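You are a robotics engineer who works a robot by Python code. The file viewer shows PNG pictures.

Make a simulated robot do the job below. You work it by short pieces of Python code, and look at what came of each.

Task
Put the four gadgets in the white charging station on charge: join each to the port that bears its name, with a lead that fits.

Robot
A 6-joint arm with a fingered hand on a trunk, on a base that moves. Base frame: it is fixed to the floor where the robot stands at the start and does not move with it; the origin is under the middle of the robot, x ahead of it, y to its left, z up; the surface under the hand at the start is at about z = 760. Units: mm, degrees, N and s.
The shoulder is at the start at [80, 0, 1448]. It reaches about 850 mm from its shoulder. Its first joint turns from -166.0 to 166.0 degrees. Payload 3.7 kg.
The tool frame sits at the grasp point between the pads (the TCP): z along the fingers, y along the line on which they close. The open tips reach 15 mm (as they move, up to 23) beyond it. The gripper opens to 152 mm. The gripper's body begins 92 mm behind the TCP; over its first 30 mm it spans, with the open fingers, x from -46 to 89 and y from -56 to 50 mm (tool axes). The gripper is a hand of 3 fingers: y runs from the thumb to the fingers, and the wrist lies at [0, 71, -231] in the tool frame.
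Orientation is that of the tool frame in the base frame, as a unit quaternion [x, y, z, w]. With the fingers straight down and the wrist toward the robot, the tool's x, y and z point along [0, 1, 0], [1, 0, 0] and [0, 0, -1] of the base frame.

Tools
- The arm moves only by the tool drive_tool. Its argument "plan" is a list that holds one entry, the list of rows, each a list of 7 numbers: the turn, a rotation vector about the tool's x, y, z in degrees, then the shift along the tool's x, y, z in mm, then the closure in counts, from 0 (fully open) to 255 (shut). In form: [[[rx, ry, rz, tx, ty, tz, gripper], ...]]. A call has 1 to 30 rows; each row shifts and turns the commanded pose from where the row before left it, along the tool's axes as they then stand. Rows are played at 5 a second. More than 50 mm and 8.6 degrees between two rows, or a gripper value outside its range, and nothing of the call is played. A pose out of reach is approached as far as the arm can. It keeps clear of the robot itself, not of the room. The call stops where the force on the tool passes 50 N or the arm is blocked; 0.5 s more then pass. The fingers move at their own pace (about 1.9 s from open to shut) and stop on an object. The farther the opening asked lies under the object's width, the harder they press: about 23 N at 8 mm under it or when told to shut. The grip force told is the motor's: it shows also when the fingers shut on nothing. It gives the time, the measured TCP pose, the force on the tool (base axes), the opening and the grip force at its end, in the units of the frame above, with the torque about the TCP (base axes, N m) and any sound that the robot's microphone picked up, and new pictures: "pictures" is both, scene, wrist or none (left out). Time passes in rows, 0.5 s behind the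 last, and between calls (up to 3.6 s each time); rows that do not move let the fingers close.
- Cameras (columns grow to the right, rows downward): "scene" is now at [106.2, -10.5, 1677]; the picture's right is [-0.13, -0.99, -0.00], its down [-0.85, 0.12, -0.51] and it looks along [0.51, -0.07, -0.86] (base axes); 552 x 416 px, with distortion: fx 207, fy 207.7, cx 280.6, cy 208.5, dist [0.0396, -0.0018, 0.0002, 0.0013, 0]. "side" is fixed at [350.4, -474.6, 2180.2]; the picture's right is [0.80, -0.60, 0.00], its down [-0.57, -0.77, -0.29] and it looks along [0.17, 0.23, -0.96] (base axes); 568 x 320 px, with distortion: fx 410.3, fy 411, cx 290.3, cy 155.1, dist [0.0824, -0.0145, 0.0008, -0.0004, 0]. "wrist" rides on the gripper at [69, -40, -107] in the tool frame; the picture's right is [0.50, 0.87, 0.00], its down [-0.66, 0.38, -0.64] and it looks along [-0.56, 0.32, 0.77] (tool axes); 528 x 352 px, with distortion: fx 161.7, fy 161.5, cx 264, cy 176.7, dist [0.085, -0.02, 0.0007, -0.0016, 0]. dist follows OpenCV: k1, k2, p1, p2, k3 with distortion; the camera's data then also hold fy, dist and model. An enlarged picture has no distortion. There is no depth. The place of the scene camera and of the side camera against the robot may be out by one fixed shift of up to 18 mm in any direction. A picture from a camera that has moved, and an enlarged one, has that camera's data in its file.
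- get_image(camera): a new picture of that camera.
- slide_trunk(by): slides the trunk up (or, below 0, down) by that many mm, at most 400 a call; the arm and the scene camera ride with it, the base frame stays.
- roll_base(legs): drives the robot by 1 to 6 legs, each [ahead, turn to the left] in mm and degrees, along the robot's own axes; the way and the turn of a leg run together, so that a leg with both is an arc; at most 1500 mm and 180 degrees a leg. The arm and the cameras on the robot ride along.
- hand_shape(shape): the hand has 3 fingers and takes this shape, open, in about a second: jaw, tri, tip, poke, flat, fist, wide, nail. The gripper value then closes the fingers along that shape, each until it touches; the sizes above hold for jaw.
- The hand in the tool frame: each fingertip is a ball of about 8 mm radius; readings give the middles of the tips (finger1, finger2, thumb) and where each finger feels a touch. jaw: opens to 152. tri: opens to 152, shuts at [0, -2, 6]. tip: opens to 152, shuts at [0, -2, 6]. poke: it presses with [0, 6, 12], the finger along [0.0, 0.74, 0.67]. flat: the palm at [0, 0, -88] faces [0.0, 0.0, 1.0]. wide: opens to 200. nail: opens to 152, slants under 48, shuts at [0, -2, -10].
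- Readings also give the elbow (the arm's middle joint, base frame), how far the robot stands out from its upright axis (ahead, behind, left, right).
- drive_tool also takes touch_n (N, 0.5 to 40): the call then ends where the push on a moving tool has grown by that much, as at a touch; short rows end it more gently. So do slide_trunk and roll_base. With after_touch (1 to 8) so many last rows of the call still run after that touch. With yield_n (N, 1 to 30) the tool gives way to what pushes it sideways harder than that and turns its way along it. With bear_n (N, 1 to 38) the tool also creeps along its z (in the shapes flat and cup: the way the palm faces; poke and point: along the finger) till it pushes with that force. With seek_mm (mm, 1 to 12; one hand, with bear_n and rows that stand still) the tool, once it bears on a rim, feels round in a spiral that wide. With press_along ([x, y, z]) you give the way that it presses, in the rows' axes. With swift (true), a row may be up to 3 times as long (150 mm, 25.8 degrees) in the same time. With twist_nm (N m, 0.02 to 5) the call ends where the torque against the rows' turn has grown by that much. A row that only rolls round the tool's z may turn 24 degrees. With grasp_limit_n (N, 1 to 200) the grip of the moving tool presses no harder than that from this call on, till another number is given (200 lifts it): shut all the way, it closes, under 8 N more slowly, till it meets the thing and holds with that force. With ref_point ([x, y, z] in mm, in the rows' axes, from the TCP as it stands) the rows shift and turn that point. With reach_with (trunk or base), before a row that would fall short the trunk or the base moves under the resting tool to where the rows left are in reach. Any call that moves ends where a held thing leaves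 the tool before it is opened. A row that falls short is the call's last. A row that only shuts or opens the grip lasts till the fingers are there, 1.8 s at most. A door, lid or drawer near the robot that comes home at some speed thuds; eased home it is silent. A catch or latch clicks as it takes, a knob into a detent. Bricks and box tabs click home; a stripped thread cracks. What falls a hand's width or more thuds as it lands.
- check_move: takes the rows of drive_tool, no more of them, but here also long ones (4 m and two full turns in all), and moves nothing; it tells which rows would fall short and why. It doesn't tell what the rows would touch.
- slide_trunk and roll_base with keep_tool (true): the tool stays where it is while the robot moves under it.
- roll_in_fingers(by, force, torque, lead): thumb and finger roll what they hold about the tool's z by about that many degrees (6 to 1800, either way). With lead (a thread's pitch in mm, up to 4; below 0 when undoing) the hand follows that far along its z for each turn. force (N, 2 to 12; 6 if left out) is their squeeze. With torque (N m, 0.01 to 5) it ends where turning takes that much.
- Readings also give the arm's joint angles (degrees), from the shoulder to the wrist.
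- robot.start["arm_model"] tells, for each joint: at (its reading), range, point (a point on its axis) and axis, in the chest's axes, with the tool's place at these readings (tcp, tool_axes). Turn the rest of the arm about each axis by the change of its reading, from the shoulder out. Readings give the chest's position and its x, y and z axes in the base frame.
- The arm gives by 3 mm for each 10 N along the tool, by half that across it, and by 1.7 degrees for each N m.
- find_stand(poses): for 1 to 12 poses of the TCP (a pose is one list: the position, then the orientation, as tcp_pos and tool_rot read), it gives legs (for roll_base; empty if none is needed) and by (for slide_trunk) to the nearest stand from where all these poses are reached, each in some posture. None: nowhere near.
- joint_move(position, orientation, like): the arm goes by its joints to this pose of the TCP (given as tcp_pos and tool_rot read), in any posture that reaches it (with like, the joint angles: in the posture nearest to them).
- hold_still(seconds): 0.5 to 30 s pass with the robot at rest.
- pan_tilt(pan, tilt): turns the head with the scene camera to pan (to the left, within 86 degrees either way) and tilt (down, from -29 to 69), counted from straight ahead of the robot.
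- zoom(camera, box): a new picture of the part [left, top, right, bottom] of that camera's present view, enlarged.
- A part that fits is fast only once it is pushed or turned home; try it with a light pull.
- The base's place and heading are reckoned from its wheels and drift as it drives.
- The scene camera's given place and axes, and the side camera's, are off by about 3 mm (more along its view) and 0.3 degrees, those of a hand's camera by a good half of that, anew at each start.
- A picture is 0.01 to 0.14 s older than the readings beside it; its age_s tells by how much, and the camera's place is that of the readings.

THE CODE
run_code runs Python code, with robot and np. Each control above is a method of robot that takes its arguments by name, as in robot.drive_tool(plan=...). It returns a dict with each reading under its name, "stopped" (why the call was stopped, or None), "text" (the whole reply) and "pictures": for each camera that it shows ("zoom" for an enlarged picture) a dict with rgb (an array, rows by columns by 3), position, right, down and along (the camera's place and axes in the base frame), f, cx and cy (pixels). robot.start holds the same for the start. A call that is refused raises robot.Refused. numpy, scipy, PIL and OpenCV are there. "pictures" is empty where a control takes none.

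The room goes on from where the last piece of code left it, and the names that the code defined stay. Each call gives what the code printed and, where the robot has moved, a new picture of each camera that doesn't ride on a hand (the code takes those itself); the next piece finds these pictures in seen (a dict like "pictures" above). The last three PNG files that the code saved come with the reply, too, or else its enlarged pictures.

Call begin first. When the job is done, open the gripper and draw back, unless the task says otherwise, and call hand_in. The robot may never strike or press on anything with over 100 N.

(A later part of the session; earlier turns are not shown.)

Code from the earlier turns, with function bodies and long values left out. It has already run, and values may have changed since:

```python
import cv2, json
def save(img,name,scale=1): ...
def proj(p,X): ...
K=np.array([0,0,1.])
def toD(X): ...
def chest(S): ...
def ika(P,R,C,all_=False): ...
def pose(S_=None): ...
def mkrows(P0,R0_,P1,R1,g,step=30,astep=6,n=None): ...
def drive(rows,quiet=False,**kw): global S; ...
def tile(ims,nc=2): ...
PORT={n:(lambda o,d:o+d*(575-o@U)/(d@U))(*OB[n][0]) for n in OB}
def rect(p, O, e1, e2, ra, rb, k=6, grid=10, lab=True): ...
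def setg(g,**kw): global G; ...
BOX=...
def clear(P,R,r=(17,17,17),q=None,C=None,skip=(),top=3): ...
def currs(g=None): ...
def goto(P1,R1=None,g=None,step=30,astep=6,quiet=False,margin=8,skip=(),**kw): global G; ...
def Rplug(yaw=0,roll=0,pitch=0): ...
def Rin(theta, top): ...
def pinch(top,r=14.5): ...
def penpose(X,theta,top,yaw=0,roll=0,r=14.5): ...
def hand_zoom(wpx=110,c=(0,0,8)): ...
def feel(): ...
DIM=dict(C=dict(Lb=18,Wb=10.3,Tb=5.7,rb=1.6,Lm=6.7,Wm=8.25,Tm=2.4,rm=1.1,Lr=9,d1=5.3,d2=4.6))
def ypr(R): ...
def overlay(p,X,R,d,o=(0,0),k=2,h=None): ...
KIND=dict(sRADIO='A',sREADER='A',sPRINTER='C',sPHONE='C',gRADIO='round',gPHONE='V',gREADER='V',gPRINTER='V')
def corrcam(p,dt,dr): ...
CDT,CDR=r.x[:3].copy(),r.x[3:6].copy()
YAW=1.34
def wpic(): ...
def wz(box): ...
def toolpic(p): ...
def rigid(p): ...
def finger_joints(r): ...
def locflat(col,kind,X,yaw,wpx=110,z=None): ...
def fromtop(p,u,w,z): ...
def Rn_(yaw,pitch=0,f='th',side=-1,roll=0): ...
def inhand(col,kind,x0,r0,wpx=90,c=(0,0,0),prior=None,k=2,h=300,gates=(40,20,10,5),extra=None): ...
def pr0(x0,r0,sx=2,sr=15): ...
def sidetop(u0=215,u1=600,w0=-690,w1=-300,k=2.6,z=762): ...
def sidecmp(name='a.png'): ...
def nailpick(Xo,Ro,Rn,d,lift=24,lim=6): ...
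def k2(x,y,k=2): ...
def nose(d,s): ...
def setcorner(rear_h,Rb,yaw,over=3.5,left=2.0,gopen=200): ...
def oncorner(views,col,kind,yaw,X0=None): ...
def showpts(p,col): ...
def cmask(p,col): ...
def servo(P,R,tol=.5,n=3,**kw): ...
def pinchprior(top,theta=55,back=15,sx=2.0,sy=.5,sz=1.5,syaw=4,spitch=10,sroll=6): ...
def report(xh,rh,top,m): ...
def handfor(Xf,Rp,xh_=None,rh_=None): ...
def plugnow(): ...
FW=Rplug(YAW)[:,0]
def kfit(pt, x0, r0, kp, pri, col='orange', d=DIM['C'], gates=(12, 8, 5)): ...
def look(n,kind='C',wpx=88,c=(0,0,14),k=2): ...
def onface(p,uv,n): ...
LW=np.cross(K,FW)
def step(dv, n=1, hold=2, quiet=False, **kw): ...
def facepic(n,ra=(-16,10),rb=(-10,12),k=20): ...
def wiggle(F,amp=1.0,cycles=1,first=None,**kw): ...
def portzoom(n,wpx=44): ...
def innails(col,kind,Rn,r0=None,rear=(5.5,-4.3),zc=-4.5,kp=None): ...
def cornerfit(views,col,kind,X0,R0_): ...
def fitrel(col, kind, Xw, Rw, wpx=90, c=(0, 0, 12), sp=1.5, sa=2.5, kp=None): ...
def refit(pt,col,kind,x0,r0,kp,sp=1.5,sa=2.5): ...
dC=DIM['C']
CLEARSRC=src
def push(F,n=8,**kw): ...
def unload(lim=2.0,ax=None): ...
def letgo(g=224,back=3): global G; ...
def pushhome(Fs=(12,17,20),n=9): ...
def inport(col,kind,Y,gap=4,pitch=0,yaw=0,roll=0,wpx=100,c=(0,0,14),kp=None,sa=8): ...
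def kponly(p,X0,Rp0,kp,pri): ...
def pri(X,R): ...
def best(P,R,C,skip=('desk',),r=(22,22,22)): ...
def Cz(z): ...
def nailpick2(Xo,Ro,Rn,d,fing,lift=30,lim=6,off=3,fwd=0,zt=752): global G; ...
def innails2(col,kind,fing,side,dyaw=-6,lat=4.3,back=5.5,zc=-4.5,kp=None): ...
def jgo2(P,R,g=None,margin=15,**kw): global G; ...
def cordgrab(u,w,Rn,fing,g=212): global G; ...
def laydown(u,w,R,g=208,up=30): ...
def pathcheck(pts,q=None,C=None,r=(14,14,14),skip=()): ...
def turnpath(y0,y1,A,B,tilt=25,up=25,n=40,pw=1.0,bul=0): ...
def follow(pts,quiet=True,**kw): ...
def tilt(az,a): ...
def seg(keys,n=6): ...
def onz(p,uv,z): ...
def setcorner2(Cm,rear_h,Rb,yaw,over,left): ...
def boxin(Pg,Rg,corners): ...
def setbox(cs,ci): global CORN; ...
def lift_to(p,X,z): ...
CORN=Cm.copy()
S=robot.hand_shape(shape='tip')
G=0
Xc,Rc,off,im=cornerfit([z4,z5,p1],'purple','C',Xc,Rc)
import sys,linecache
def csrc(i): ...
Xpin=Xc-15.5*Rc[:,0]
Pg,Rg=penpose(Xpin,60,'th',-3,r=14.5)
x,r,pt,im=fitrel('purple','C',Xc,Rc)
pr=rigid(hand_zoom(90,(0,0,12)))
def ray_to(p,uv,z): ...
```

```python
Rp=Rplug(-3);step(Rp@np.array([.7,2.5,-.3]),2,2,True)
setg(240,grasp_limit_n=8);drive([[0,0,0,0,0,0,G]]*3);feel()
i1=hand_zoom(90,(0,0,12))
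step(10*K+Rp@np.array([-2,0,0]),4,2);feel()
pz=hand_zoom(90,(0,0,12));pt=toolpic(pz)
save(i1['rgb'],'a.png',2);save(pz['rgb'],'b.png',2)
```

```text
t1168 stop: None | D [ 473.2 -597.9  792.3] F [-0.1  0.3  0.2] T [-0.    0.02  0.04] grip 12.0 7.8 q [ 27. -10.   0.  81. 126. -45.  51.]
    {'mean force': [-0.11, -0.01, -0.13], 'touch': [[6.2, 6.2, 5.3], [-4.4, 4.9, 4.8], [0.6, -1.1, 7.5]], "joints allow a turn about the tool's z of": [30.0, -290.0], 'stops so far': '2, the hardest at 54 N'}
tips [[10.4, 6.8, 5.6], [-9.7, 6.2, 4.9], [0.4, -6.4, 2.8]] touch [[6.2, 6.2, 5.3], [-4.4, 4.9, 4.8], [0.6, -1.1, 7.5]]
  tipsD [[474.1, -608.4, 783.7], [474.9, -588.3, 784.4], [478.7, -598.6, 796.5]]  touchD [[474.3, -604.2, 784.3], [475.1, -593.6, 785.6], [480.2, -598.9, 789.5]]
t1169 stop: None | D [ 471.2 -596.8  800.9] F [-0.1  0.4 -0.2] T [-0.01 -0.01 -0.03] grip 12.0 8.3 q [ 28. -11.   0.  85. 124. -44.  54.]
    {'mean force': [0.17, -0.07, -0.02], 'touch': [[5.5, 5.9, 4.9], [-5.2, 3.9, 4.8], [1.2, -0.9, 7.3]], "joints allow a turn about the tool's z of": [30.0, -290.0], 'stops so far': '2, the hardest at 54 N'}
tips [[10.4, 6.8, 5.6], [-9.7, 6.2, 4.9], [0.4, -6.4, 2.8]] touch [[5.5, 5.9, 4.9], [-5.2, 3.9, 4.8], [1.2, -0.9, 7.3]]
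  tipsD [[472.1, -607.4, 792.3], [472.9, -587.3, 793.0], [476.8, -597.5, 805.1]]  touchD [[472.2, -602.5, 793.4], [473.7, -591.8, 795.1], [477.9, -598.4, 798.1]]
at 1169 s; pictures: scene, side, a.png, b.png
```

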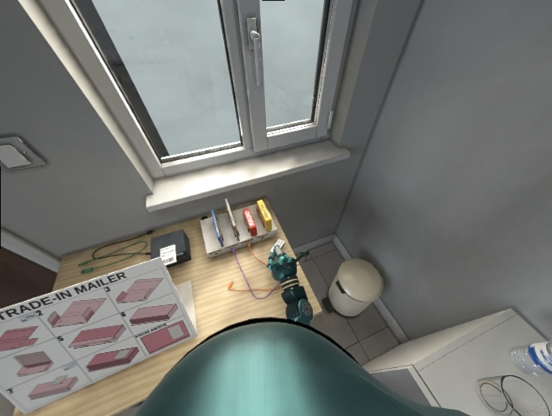

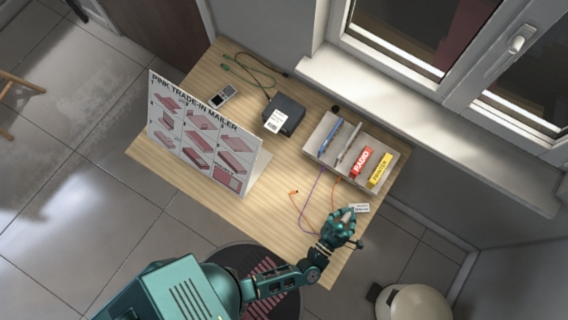

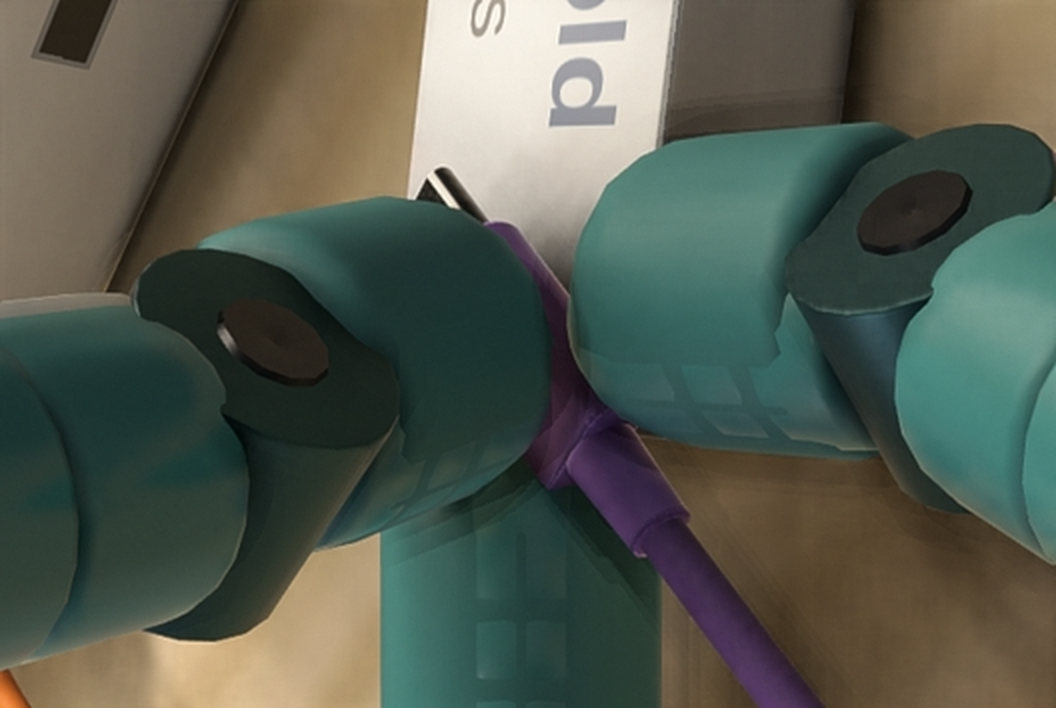

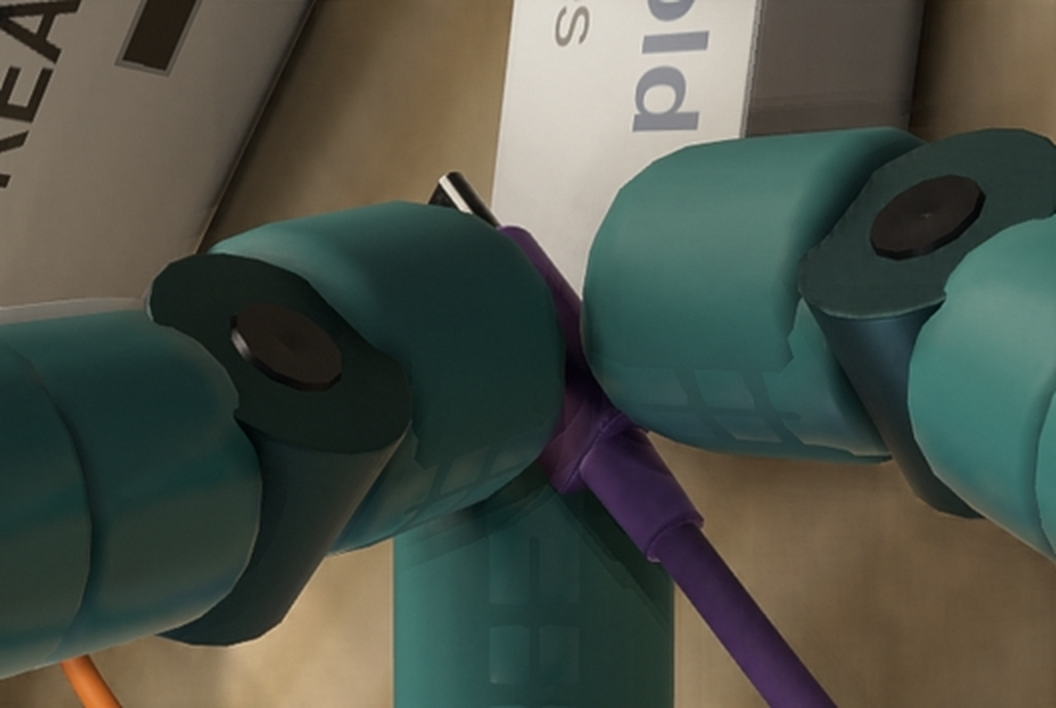

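```python
setg(244,grasp_limit_n=11);drive([[0,0,0,0,0,0,G]]*5);feel()
P,R=pose();goto(P+[0,0,30]+Rp@np.array([5,0,0]),R,step=6,margin=0,quiet=True)
pz=hand_zoom(90,(0,0,12));pt=toolpic(pz);save(pz['rgb'],'a.png',2);feel()
```

```text
t1171 stop: None | D [ 471.3 -596.9  800.8] F [0.6 0.4 0.4] T [-0.01 -0.03 -0.01] grip 11.1 11.1 q [ 28. -11.   0.  85. 124. -44.  54.]
    {'mean force': [0.14, -0.08, -0.17], 'touch': [[4.6, 5.9, 4.7], [-4.5, 4.9, 3.7], [0.2, -1.1, 5.9]], "joints allow a turn about the tool's z of": [30.0, -290.0], 'stops so far': '2, the hardest at 54 N'}
tips [[10.4, 5.6, 5.3], [-9.7, 6.2, 4.9], [0.4, -6.3, 2.1]] touch [[4.6, 5.9, 4.7], [-4.5, 4.9, 3.7], [0.2, -1.1, 5.9]]
  tipsD [[472.5, -607.4, 793.4], [473.0, -587.3, 792.9], [476.2, -597.5, 805.2]]  touchD [[472.2, -601.6, 793.4], [472.3, -592.5, 794.7], [476.9, -597.4, 798.8]]
tips [[10.4, 5.6, 5.3], [-9.7, 6.2, 4.9], [0.4, -6.3, 2.1]] touch [[5.5, 5.8, 5.2], [-4.7, 4.2, 5.5], [-0.2, -0.7, 6.4]]
  tipsD [[478.3, -608.5, 824.1], [478.7, -588.4, 823.7], [482.0, -598.6, 836.0]]  touchD [[478.4, -603.6, 824.0], [480.0, -593.4, 825.2], [483.0, -598.1, 829.0]]
at 1173 s; pictures: scene, side, a.png
```

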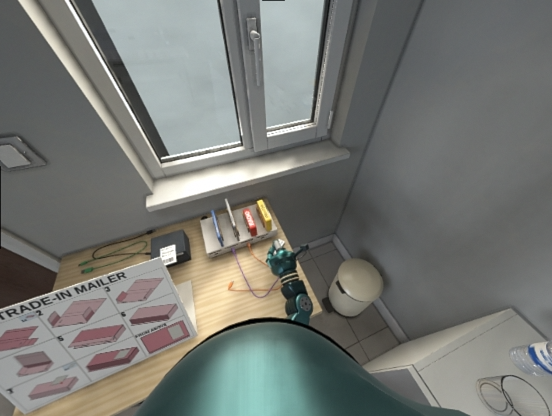

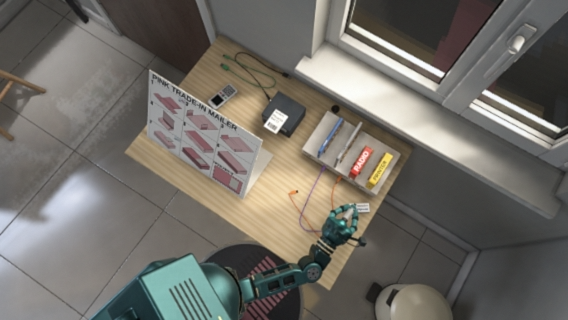

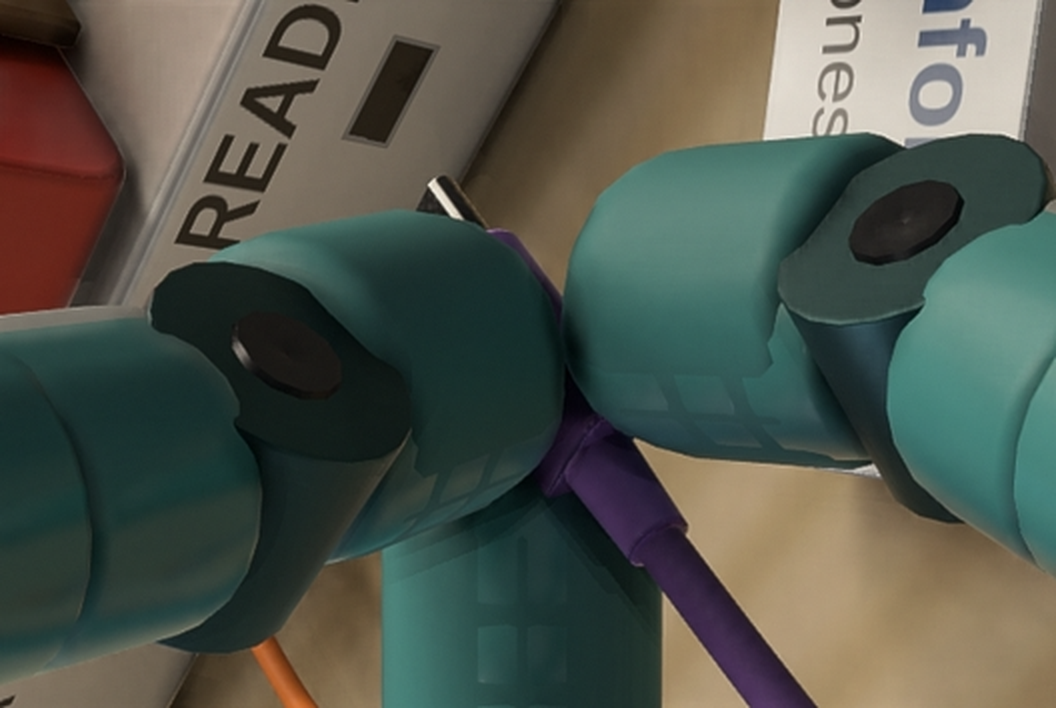

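```python
x0,r0,pri,m=pinchprior('th',53,15.5,syaw=4)
xh,rh=kfit(pt,x0,r0,[(nose(dC,-1),np.array([438,178])/2),((-27.6,0,0),np.array([661,545])/2)],pri,'purple')
report(xh,rh,'th',m);print(xh);save(overlay(pt,xh,rh,dC),'a.png')
Yp=PORT['gPRINTER']
for roll in (-90,90):
  for back in (30,7,3,0):
    P1,R1=handfor(Yp-back*FW,Rplug(YAW,roll));print(roll,back,[(q.round(),round(m_)) for q,m_ in ika(P1,R1,chest(S))][:2],clear(P1,R1,currs())[:2])
```

```text
in hand: theta 56.3 yaw 0.4 roll -0.5 pinch in plug frame [-16.12  -0.49  -2.75] top tip [-11.84  -0.65   9.06]
[-0.26 -5.33 16.97]
-90 30 [(array([ 10.,  -5.,   0.,  76., 121., -34., -36.]), 43), (array([ 10.,  -5.,   0.,  76., -59.,  34., 144.]), 21)] [(10.8, 'ear', 'f2'), (25.0, 'printer', 'th')]
-90 7 [(array([  8.,  -1.,   0.,  72., 124., -33., -38.]), 40), (array([  8.,  -1.,   0.,  72., -56.,  33., 142.]), 22)] [(2.0, 'printer', 'th'), (10.8, 'ear', 'f2')]
-90 3 [(array([  8.,  -1.,   0.,  71., 124., -33., -38.]), 40), (array([  8.,  -1.,   0.,  71., -56.,  33., 142.]), 22)] [(-2.0, 'printer', 'th'), (9.4, 'radio', 'th')]
-90 0 [(array([  8.,  -0.,   0.,  71., 124., -33., -39.]), 40), (array([  8.,  -0.,   0.,  71., -56.,  33., 141.]), 22)] [(-5.0, 'printer', 'th'), (6.5, 'radio', 'th')]
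90 30 [(array([ 35.,  11.,   0.,  57., 113., -46., 149.]), 23), (array([ 35.,  11.,   0.,  57., -67.,  46., -31.]), 9)] [(10.9, 'ear', 'f1'), (18.8, 'desk', 'cam')]
90 7 [(array([ 32.,  14.,   0.,  52., 117., -44., 145.]), 27), (array([ 32.,  14.,   0.,  52., -63.,  44., -35.]), 11)] [(1.5, 'printer', 'th'), (10.8, 'ear', 'f1')]
90 3 [(array([ 32.,  15.,   0.,  51., 117., -44., 144.]), 28), (array([ 32.,  15.,   0.,  51., -63.,  44., -36.]), 11)] [(-2.5, 'printer', 'th'), (10.8, 'ear', 'f1')]
90 0 [(array([ 31.,  15.,   0.,  50., 118., -44., 144.]), 28), (array([ 31.,  15.,   0.,  50., -62.,  44., -36.]), 11)] [(-5.5, 'printer', 'th'), (10.8, 'ear', 'f1')]
at 1173 s; pictures: a.png
```

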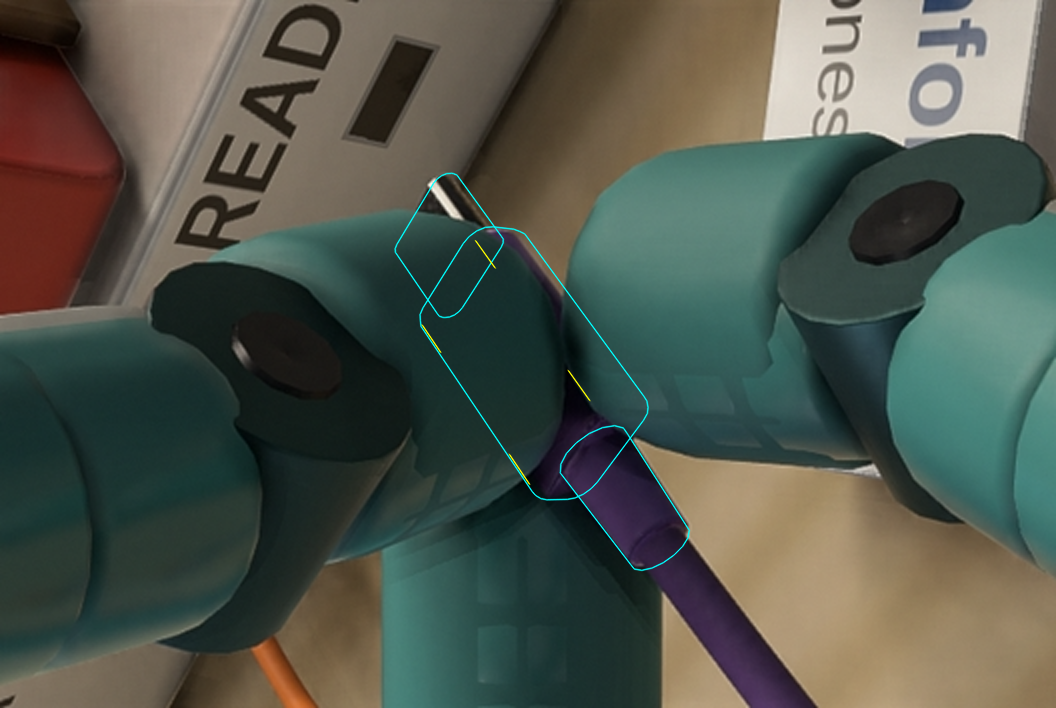

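```python
print(CLEARSRC)
for th in (56,62,68,74,80):
    r_=Rin(th,'th').T;x_=m-r_@np.array([-16.1,0,-2.75])
    P1,R1=handfor(Yp,Rplug(YAW,-90),x_,r_);print(th,clear(P1,R1,currs())[:3],[(q.round(),round(m_)) for q,m_ in ika(P1,R1,chest(S))][:1])
```

```text
    for n,(c_,yw,h_) in OBB.items():
        if n in skip: continue
        dd=np.abs((X-c_)@rz(yw))-h_;d=np.linalg.norm(np.maximum(dd,0),axis=1)+np.minimum(dd.max(1),0)-rad
        i=d.argmin();res.append((round(float(d[i]),1),n,NAMES[ids[i]]))
    a=np.array([305,760.]);b=np.array([455,1030.]);Y=X[:,[0,2]];t=np.clip((Y-a)@(b-a)/((b-a)@(b-a)),0,1)
    d=np.hypot(np.linalg.norm(Y-a-t[:,None]*(b-a),axis=1),np.maximum(np.maximum(-285-X[:,1],X[:,1]-145),0))-rad-3
    i=d.argmin();res.append((round(float(d[i]),1),'sign',NAMES[ids[i]]))
    return sorted(res)[:top]

56 [(-5.1, 'printer', 'th'), (6.2, 'radio', 'th'), (10.6, 'ear', 'f2')] [(array([  7.,  -0.,   0.,  71., 124., -32., -39.]), 40)]
62 [(-3.6, 'printer', 'th'), (10.6, 'ear', 'f2'), (11.5, 'radio', 'th')] [(array([ 13.,   0.,   0.,  70., 114., -41., -30.]), 50)]
68 [(-2.0, 'printer', 'th'), (10.6, 'ear', 'f2'), (16.8, 'radio', 'th')] [(array([ 18.,   2.,   0.,  69., 107., -51., -26.]), 57)]
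74 [(-0.3, 'printer', 'th'), (10.6, 'ear', 'f2'), (21.0, 'radio', 'th')] [(array([ 22.,   4.,   0.,  66., 102., -61., -23.]), 54)]
80 [(1.5, 'printer', 'th'), (10.6, 'ear', 'f2'), (21.3, 'station', 'f2')] [(array([ 26.,   7.,   0.,  62.,  98., -70., -22.]), 45)]
at 1173 s; pictures: none, as the robot has not moved
```

```python
BOX['printer']=([572.5,-620,800],[690,-592,880])
RV=Rplug(YAW,-90)
P1,R1=handfor(Yp-70*FW+6*K,Rplug(YAW,-20));goto(P1,R1,step=10,astep=4,quiet=True,margin=3)
P1,R1=handfor(Yp-55*FW+4*K,RV);goto(P1,R1,step=10,astep=5,quiet=True,margin=3)
P1,R1=handfor(Yp-22*FW,RV);goto(P1,R1,step=6,margin=2,touch_n=3)
print(KIND)
p,Y,im=look('gPRINTER');save(im,'a.png');feel();save(wpic()['rgb'],'c.png',2)
```

```text
t1180 stop: None | D [ 534.6 -601.3  842. ] F [-0.6 -0.6  0.5] T [ 0.    0.   -0.04] grip 12.1 11.1 q [  9.  -4.   0.  75. 121. -34. -36.]
    {'touch': [[5.6, 5.3, 4.6], [-4.6, 3.9, 3.6], [0.1, -0.5, 6.5]], "joints allow a turn about the tool's z of": [40.0, -30.0], 'stops so far': '2, the hardest at 54 N'}
{'sRADIO': 'A', 'sREADER': 'A', 'sPRINTER': 'C', 'sPHONE': 'C', 'gRADIO': 'round', 'gPHONE': 'V', 'gREADER': 'V', 'gPRINTER': 'V'}
port score 0.87 [ 573.1 -606.4  839.6] port - nose tip (f,l,n) [14.3 -1.  -2. ] plug ypr [  1.3  -0.3 -90. ]
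tips [[10.4, 5.6, 5.3], [-9.7, 6.2, 4.9], [0.1, -7.8, 2.4]] touch [[5.6, 5.3, 4.6], [-4.6, 3.9, 3.6], [0.1, -0.5, 6.5]]
  tipsD [[536.1, -609.0, 852.3], [535.4, -609.1, 832.2], [540.8, -596.0, 842.1]]  touchD [[535.6, -608.3, 847.5], [535.5, -606.5, 837.4], [540.3, -604.4, 842.1]]
at 1180 s; pictures: scene, side, a.png, c.png
```

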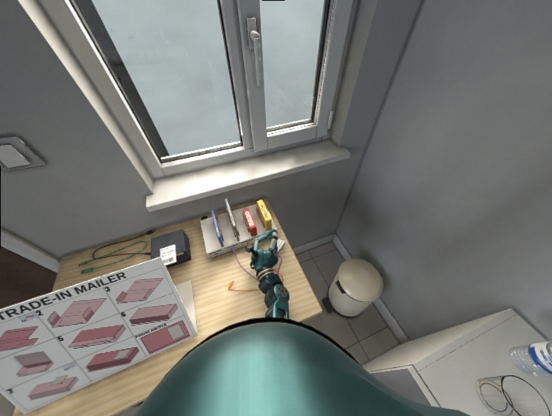

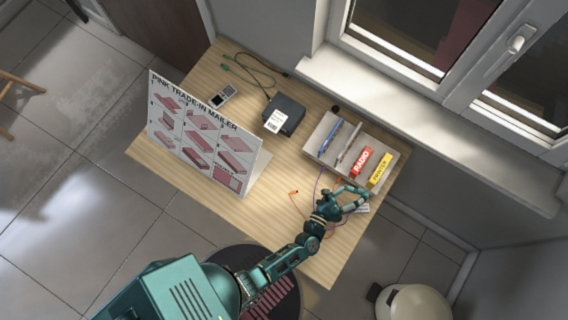

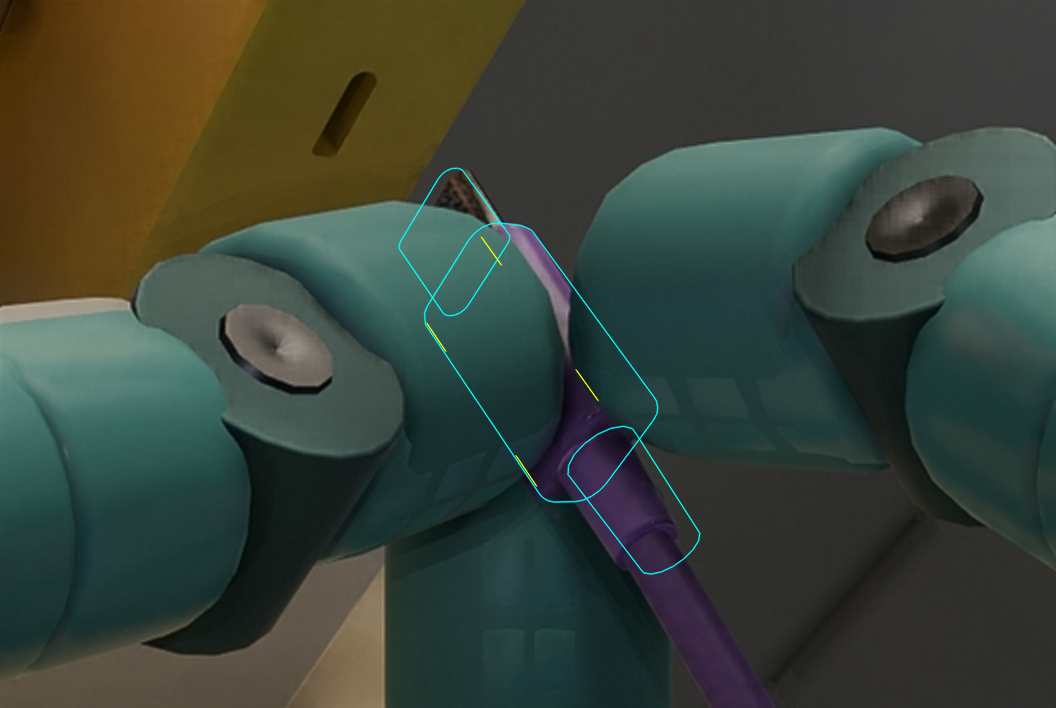

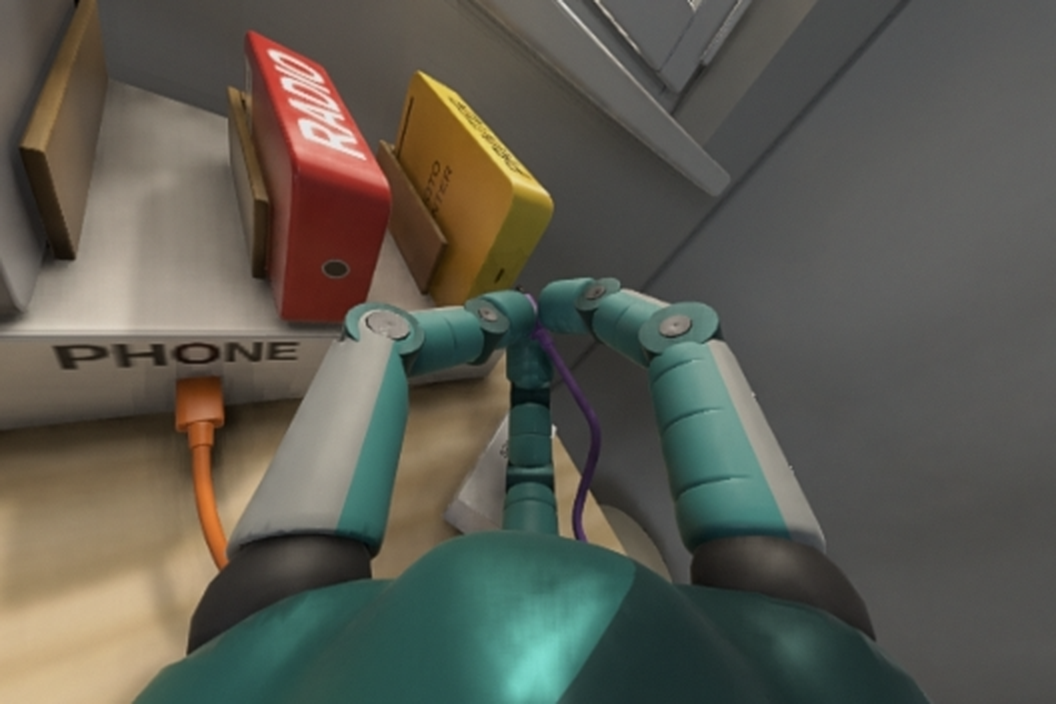

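```python
pz=hand_zoom(90,(0,0,12));pt=toolpic(pz);save(pz['rgb'],'b.png',2)
x0,r0,pri,m=pinchprior('th',58,15.8,syaw=4)
# keypoints scaled from the earlier picture
xh2,rh2=kfit(pt,xh,rh,[((-27.6,0,0),np.array([639,543])/2)],pri,'purple')
report(xh2,rh2,'th',m);save(overlay(pt,xh2,rh2,dC),'a.png')
```

```text
in hand: theta 66.4 yaw -3.0 roll -3.0 pinch in plug frame [-15.12  -0.36  -2.79] top tip [-12.14  -0.58  10.85]
at 1180 s; pictures: b.png, a.png
```

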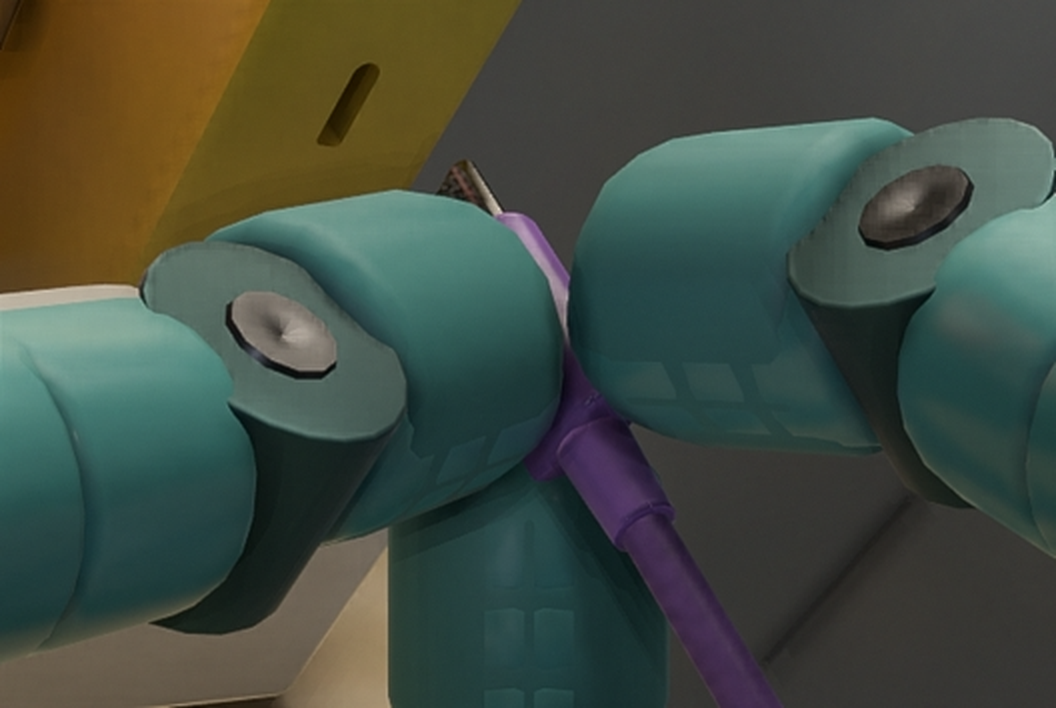

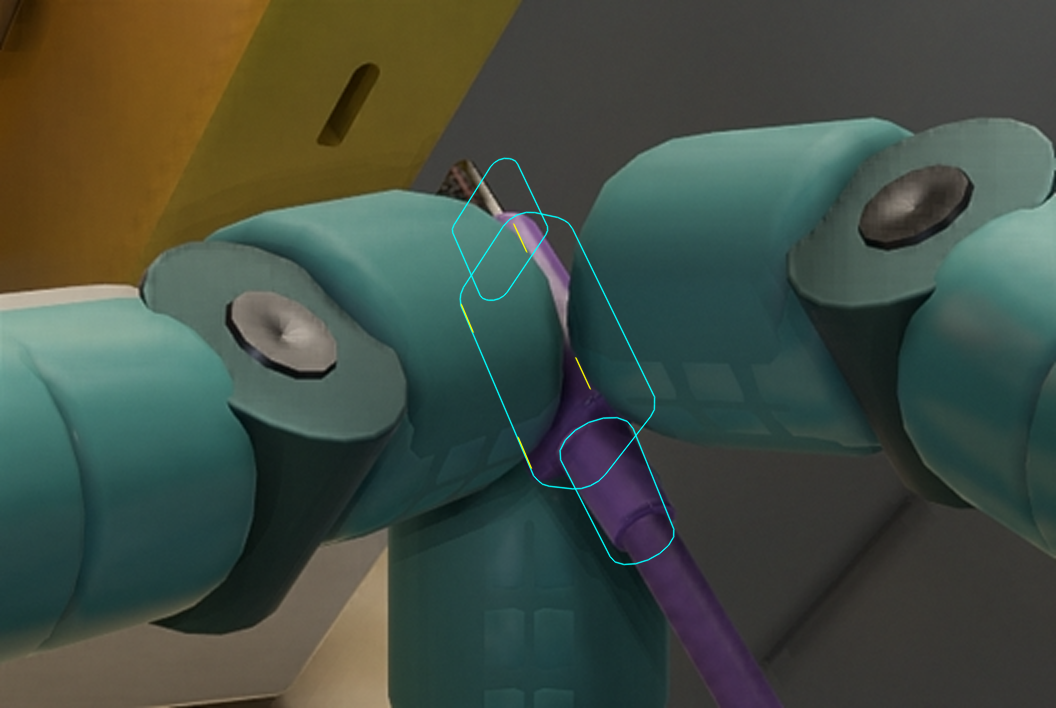

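```python
xh,rh=kfit(pt,xh,rh,[(nose(dC,-1),np.array([459,163])/2),((-27.6,0,0),np.array([645,528])/2)],pri,'purple')
report(xh,rh,'th',m);save(overlay(pt,xh,rh,dC),'a.png')
_w=toolpic(wpic());_uv=proj(_w,np.array([0,0,12.]));print(_uv)
def hz(wpx=90,dy=0):
    h=wpx*352/528
    p=robot.zoom(camera='wrist',box=[float(265-wpx/2),float(157+dy-h/2),float(265+wpx/2),float(157+dy+h/2)])['pictures']['zoom']
    return corrcam(p,CDT,CDR)
p,Y,im=look('gPRINTER')
```

```text
in hand: theta 62.1 yaw 0.4 roll -1.5 pinch in plug frame [-16.14  -0.54  -3.42] top tip [-12.11  -0.67   9.95]
[265.81 156.52]
port score 0.87 [ 573.1 -606.4  839.5] port - nose tip (f,l,n) [14.1  0.8 -2. ] plug ypr [ -4.5  -0.4 -91.1]
at 1180 s; pictures: a.png
```

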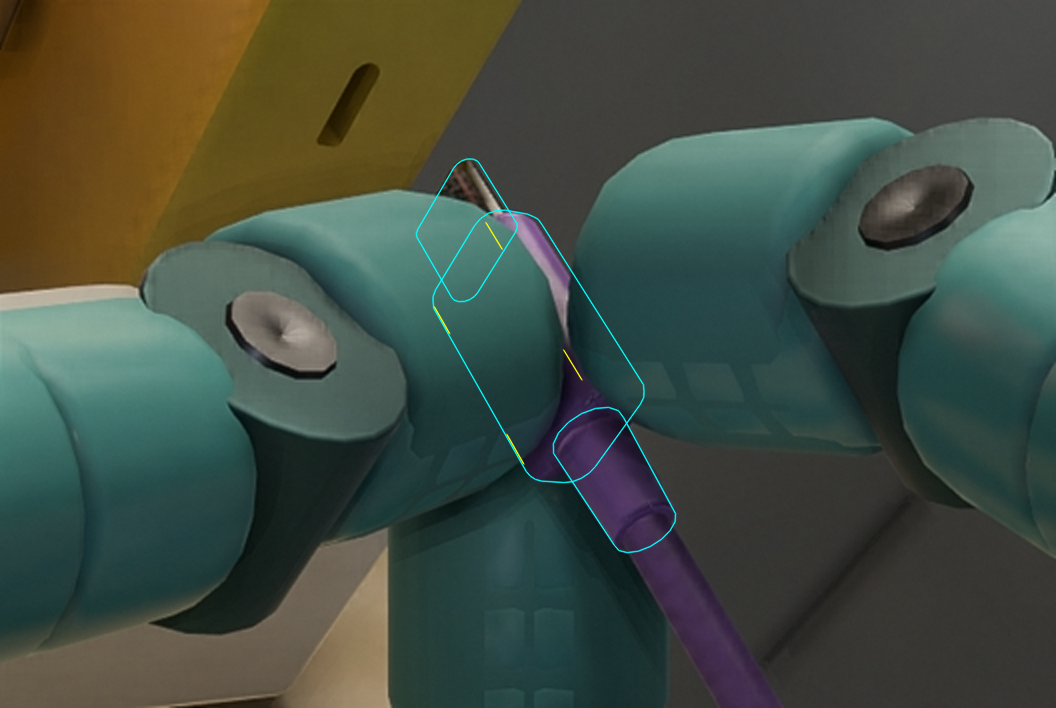

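```python
def aim(Rdes,dv=np.zeros(3),kind='C',**kw):
    P,R=pose();nt=xh+DIM[kind]['Lm']*rh[:,0];R1=Rdes@rh.T;P1=P+R@nt+dv-R1@nt
    rows=mkrows(P,R,P1,R1,G,3,2)
    return drive(rows+[[0,0,0,0,0,0,G]]*2,True,**kw)
Rf=Rplug(YAW)
aim(RV,Rf@np.array([8,.8,-2.0]),touch_n=3)
p,Y,im=look('gPRINTER');save(im,'a.png');feel()
```

```text
port score 0.52 [ 573.1 -605.   840.3] port - nose tip (f,l,n) [5.9 1.8 0.4] plug ypr [  1.    0.5 -90.2]
tips [[10.4, 5.6, 5.3], [-9.7, 6.2, 4.9], [0.1, -7.8, 2.4]] touch [[5.4, 5.0, 4.7], [-5.0, 3.2, 3.9], [0.2, -0.8, 5.3]]
  tipsD [[544.4, -610.8, 850.3], [544.0, -610.7, 830.1], [548.0, -597.3, 840.3]]  touchD [[544.2, -609.9, 845.3], [544.4, -607.7, 834.9], [547.4, -604.9, 840.2]]
at 1181 s; pictures: scene, side, a.png
```

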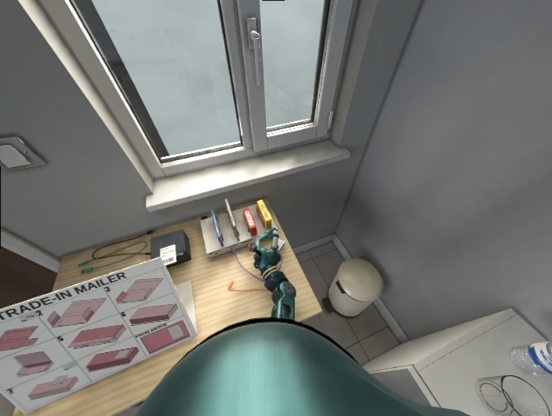

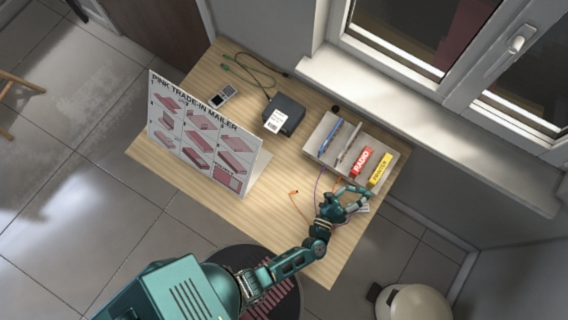

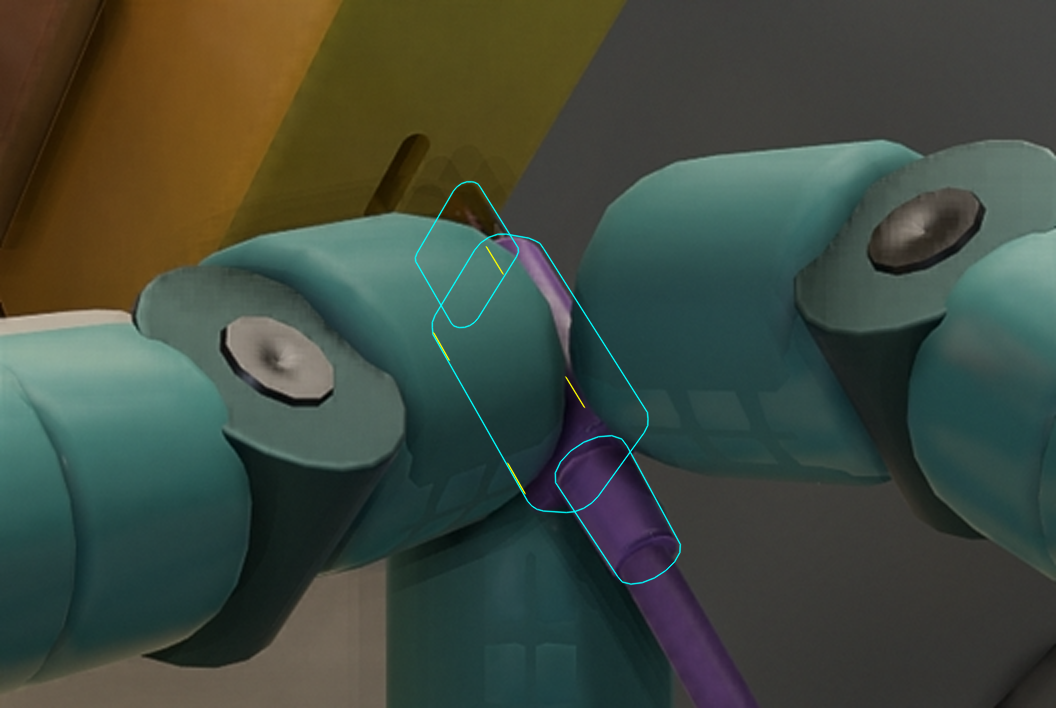

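```python
def facepic2(n,kind='C',ra=(-10,10),rb=(-10,12),k=24,gain=1.6):
    pz=hz(80);pr=rigid(pz)
    im=rect(pr,PORT[n],-LW,K,ra,rb,k,2);im=np.clip(im*gain,0,255).astype(np.uint8)
    Xp,Rp=plugnow();d=DIM[kind]
    pts=[]
    for a in np.linspace(0,2*np.pi,40):
        y=np.sign(np.cos(a))*(d['Wm']/2-d['rm'])+d['rm']*np.cos(a);z=np.sign(np.sin(a))*(d['Tm']/2-d['rm'])+d['rm']*np.sin(a)
        X=Xp+Rp@np.array([d['Lm'],y,z]);c=pr['position'];X=c+(X-c)*((PORT[n]-c)@FW)/((X-c)@FW)
        pts.append([((X-PORT[n])@(-LW)-ra[0])*k,(rb[1]-(X-PORT[n])@K)*k])
    cv2.polylines(im,[np.int32(pts)],True,(0,255,255),1,cv2.LINE_AA)
    print('nose tip to face (model) %.1f'%((PORT[n]-(Xp+d['Lm']*Rp[:,0]))@FW))
    return pz,im
step(Rf@np.array([2,1.3,0]),2,1,True,touch_n=2)
step(6*FW,12,touch_n=2);feel()
pz,im1=facepic2('gPRINTER');save(im1,'a.png');save(pz['rgb'],'b.png',2)
```

```text
t1186 stop: None | D [ 549.  -603.   840.8] F [-1.4  1.2  0.3] T [ 0.04 -0.01  0.  ] grip 12.2 11.1 q [ 13.  -1.   0.  70. 116. -43. -31.]
    {'mean force': [-1.03, -0.39, -0.26], 'touch': [[6.4, 5.2, 3.7], [-5.1, 3.9, 3.5], [0.5, -0.8, 4.3]], "joints allow a turn about the tool's z of": [50.0, -260.0], 'stops so far': '2, the hardest at 54 N'}
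tips [[10.4, 5.6, 5.3], [-9.7, 6.2, 4.9], [0.1, -7.8, 2.4]] touch [[6.4, 5.2, 3.7], [-5.1, 3.9, 3.5], [0.5, -0.8, 4.3]]
  tipsD [[551.0, -610.6, 851.1], [550.7, -610.5, 830.9], [554.7, -597.1, 841.1]]  touchD [[549.8, -609.5, 847.1], [550.4, -608.0, 835.6], [553.2, -604.3, 841.3]]
nose tip to face (model) -0.8
at 1186 s; pictures: scene, side, a.png, b.png
```

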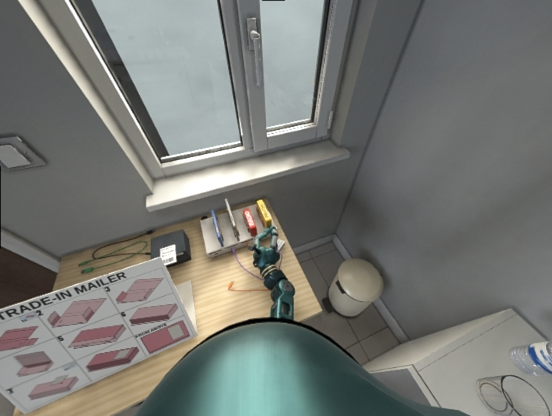

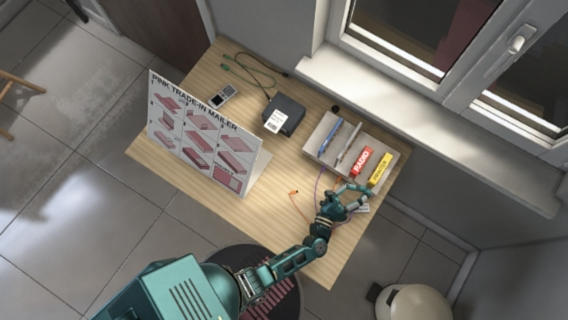

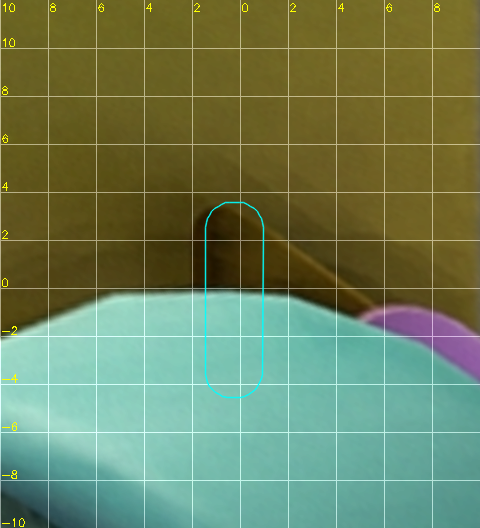

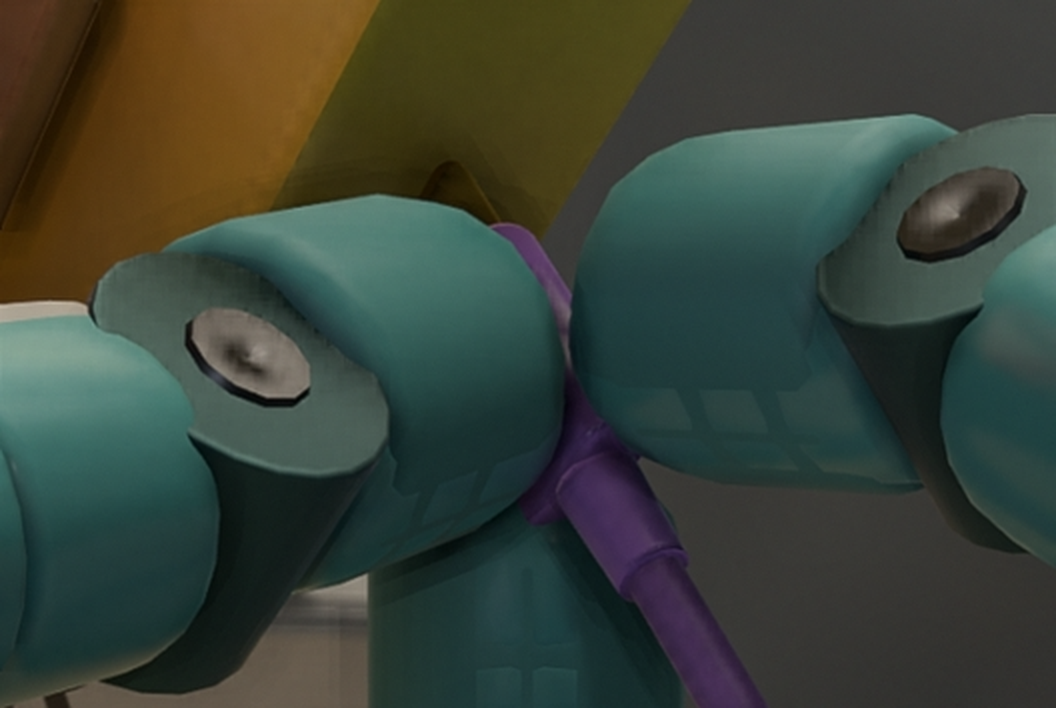

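```python
pr0=robot.zoom(camera='side',box=[330,140,410,200])['pictures']['zoom']['rgb']
push(8,8);feel();pz,im1=facepic2('gPRINTER')
save(im1,'a.png');save(pz['rgb'],'b.png',2)
```

```text
push 8 moved [2.1 0.2 0. ] u 551.1 F [-7.9  0.6 -0.3] T [-0.   -0.03 -0.02]   
tips [[10.4, 5.6, 5.3], [-9.7, 6.2, 4.9], [0.1, -7.8, 2.4]] touch [[4.4, 4.6, 4.4], [-5.2, 4.2, 4.6], [-0.4, -1.1, 5.2]]
  tipsD [[553.2, -610.4, 851.0], [552.8, -610.2, 830.9], [556.8, -596.9, 841.1]]  touchD [[552.9, -608.9, 845.1], [553.4, -608.4, 835.5], [556.3, -604.1, 840.4]]
nose tip to face (model) -3.0
at 1188 s; pictures: scene, side, a.png, b.png
```

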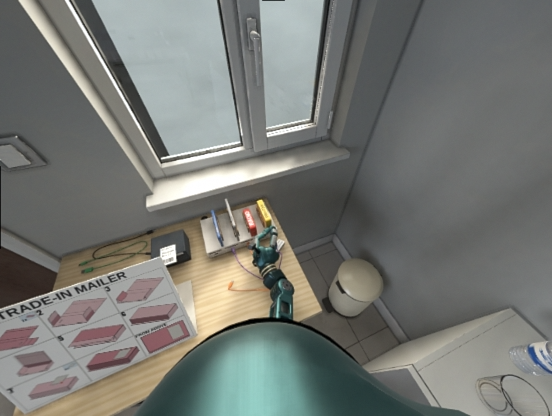

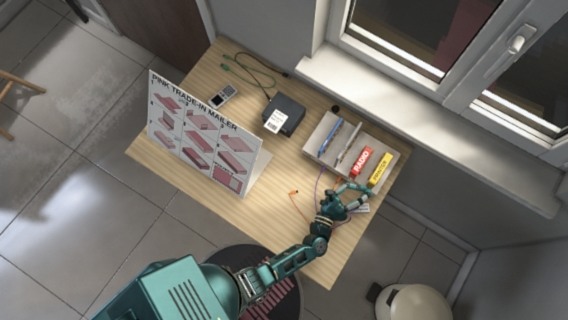

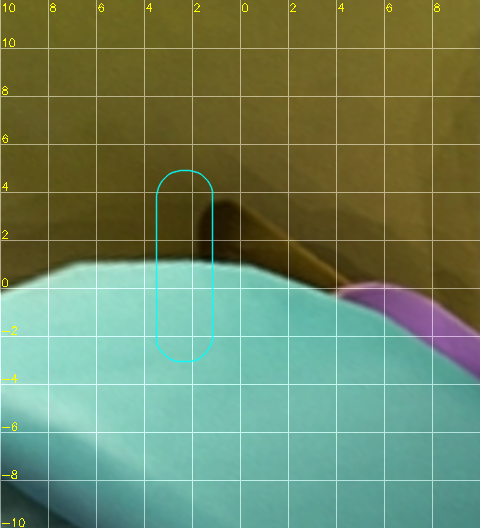

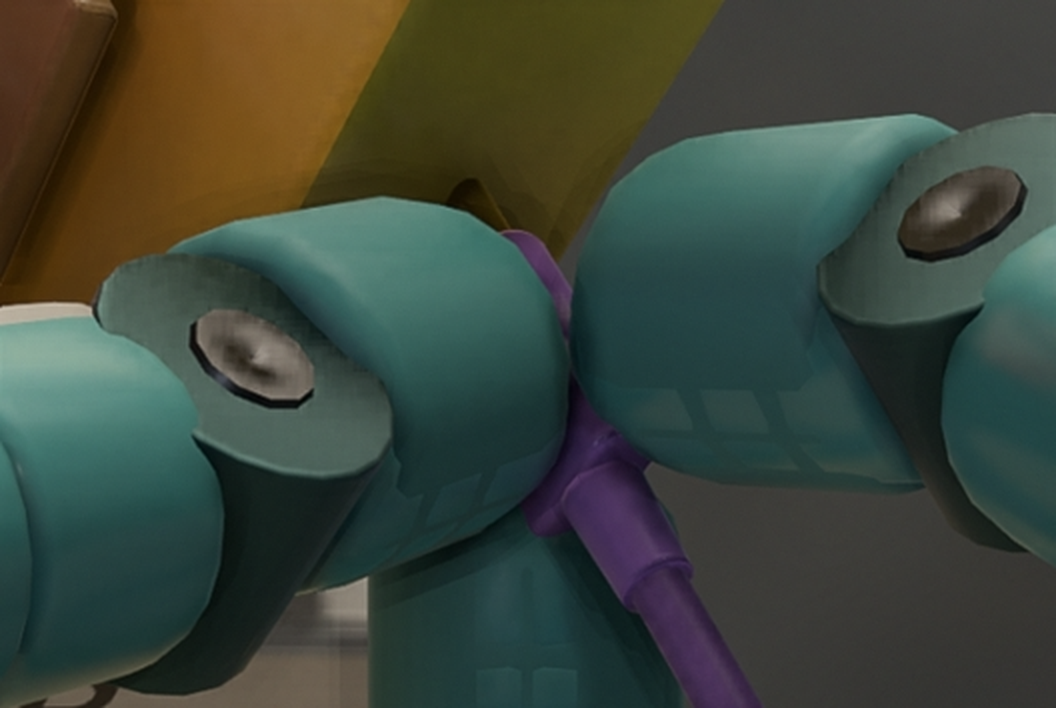

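```python
wiggle(13,.6,1,grasp_limit_n=14);feel();pz,im2=facepic2('gPRINTER')
save(tile([im1,im2]),'a.png');save(pz['rgb'],'b.png',2)
```

```text
t1191 stop: None | D [ 553.  -600.9  839.7] F [-12.   -0.2  -0.1] T [-0.   -0.03 -0.01] grip 11.5 14.0 q [ 13.   0.   0.  69. 116. -42. -32.]
    {'mean force': [-12.2, -3.9, 0.12], 'touch': [[6.6, 4.2, 4.1], [-4.5, 3.9, 4.7], [-0.2, -0.1, 5.7]], "joints allow a turn about the tool's z of": [50.0, -260.0], 'stops so far': '2, the hardest at 54 N'}
moved [ 1.91  1.83 -1.1 ]
tips [[11.0, 6.6, 4.2], [-9.8, 6.3, 4.2], [0.4, -5.7, 1.6]] touch [[6.6, 4.2, 4.1], [-4.5, 3.9, 4.7], [-0.2, -0.1, 5.7]]
  tipsD [[553.6, -609.0, 850.5], [554.0, -608.1, 829.7], [557.0, -596.5, 840.3]]  touchD [[554.7, -606.6, 846.2], [555.5, -606.3, 835.1], [558.1, -603.3, 839.5]]
nose tip to face (model) -4.9
at 1191 s; pictures: scene, side, a.png, b.png
```

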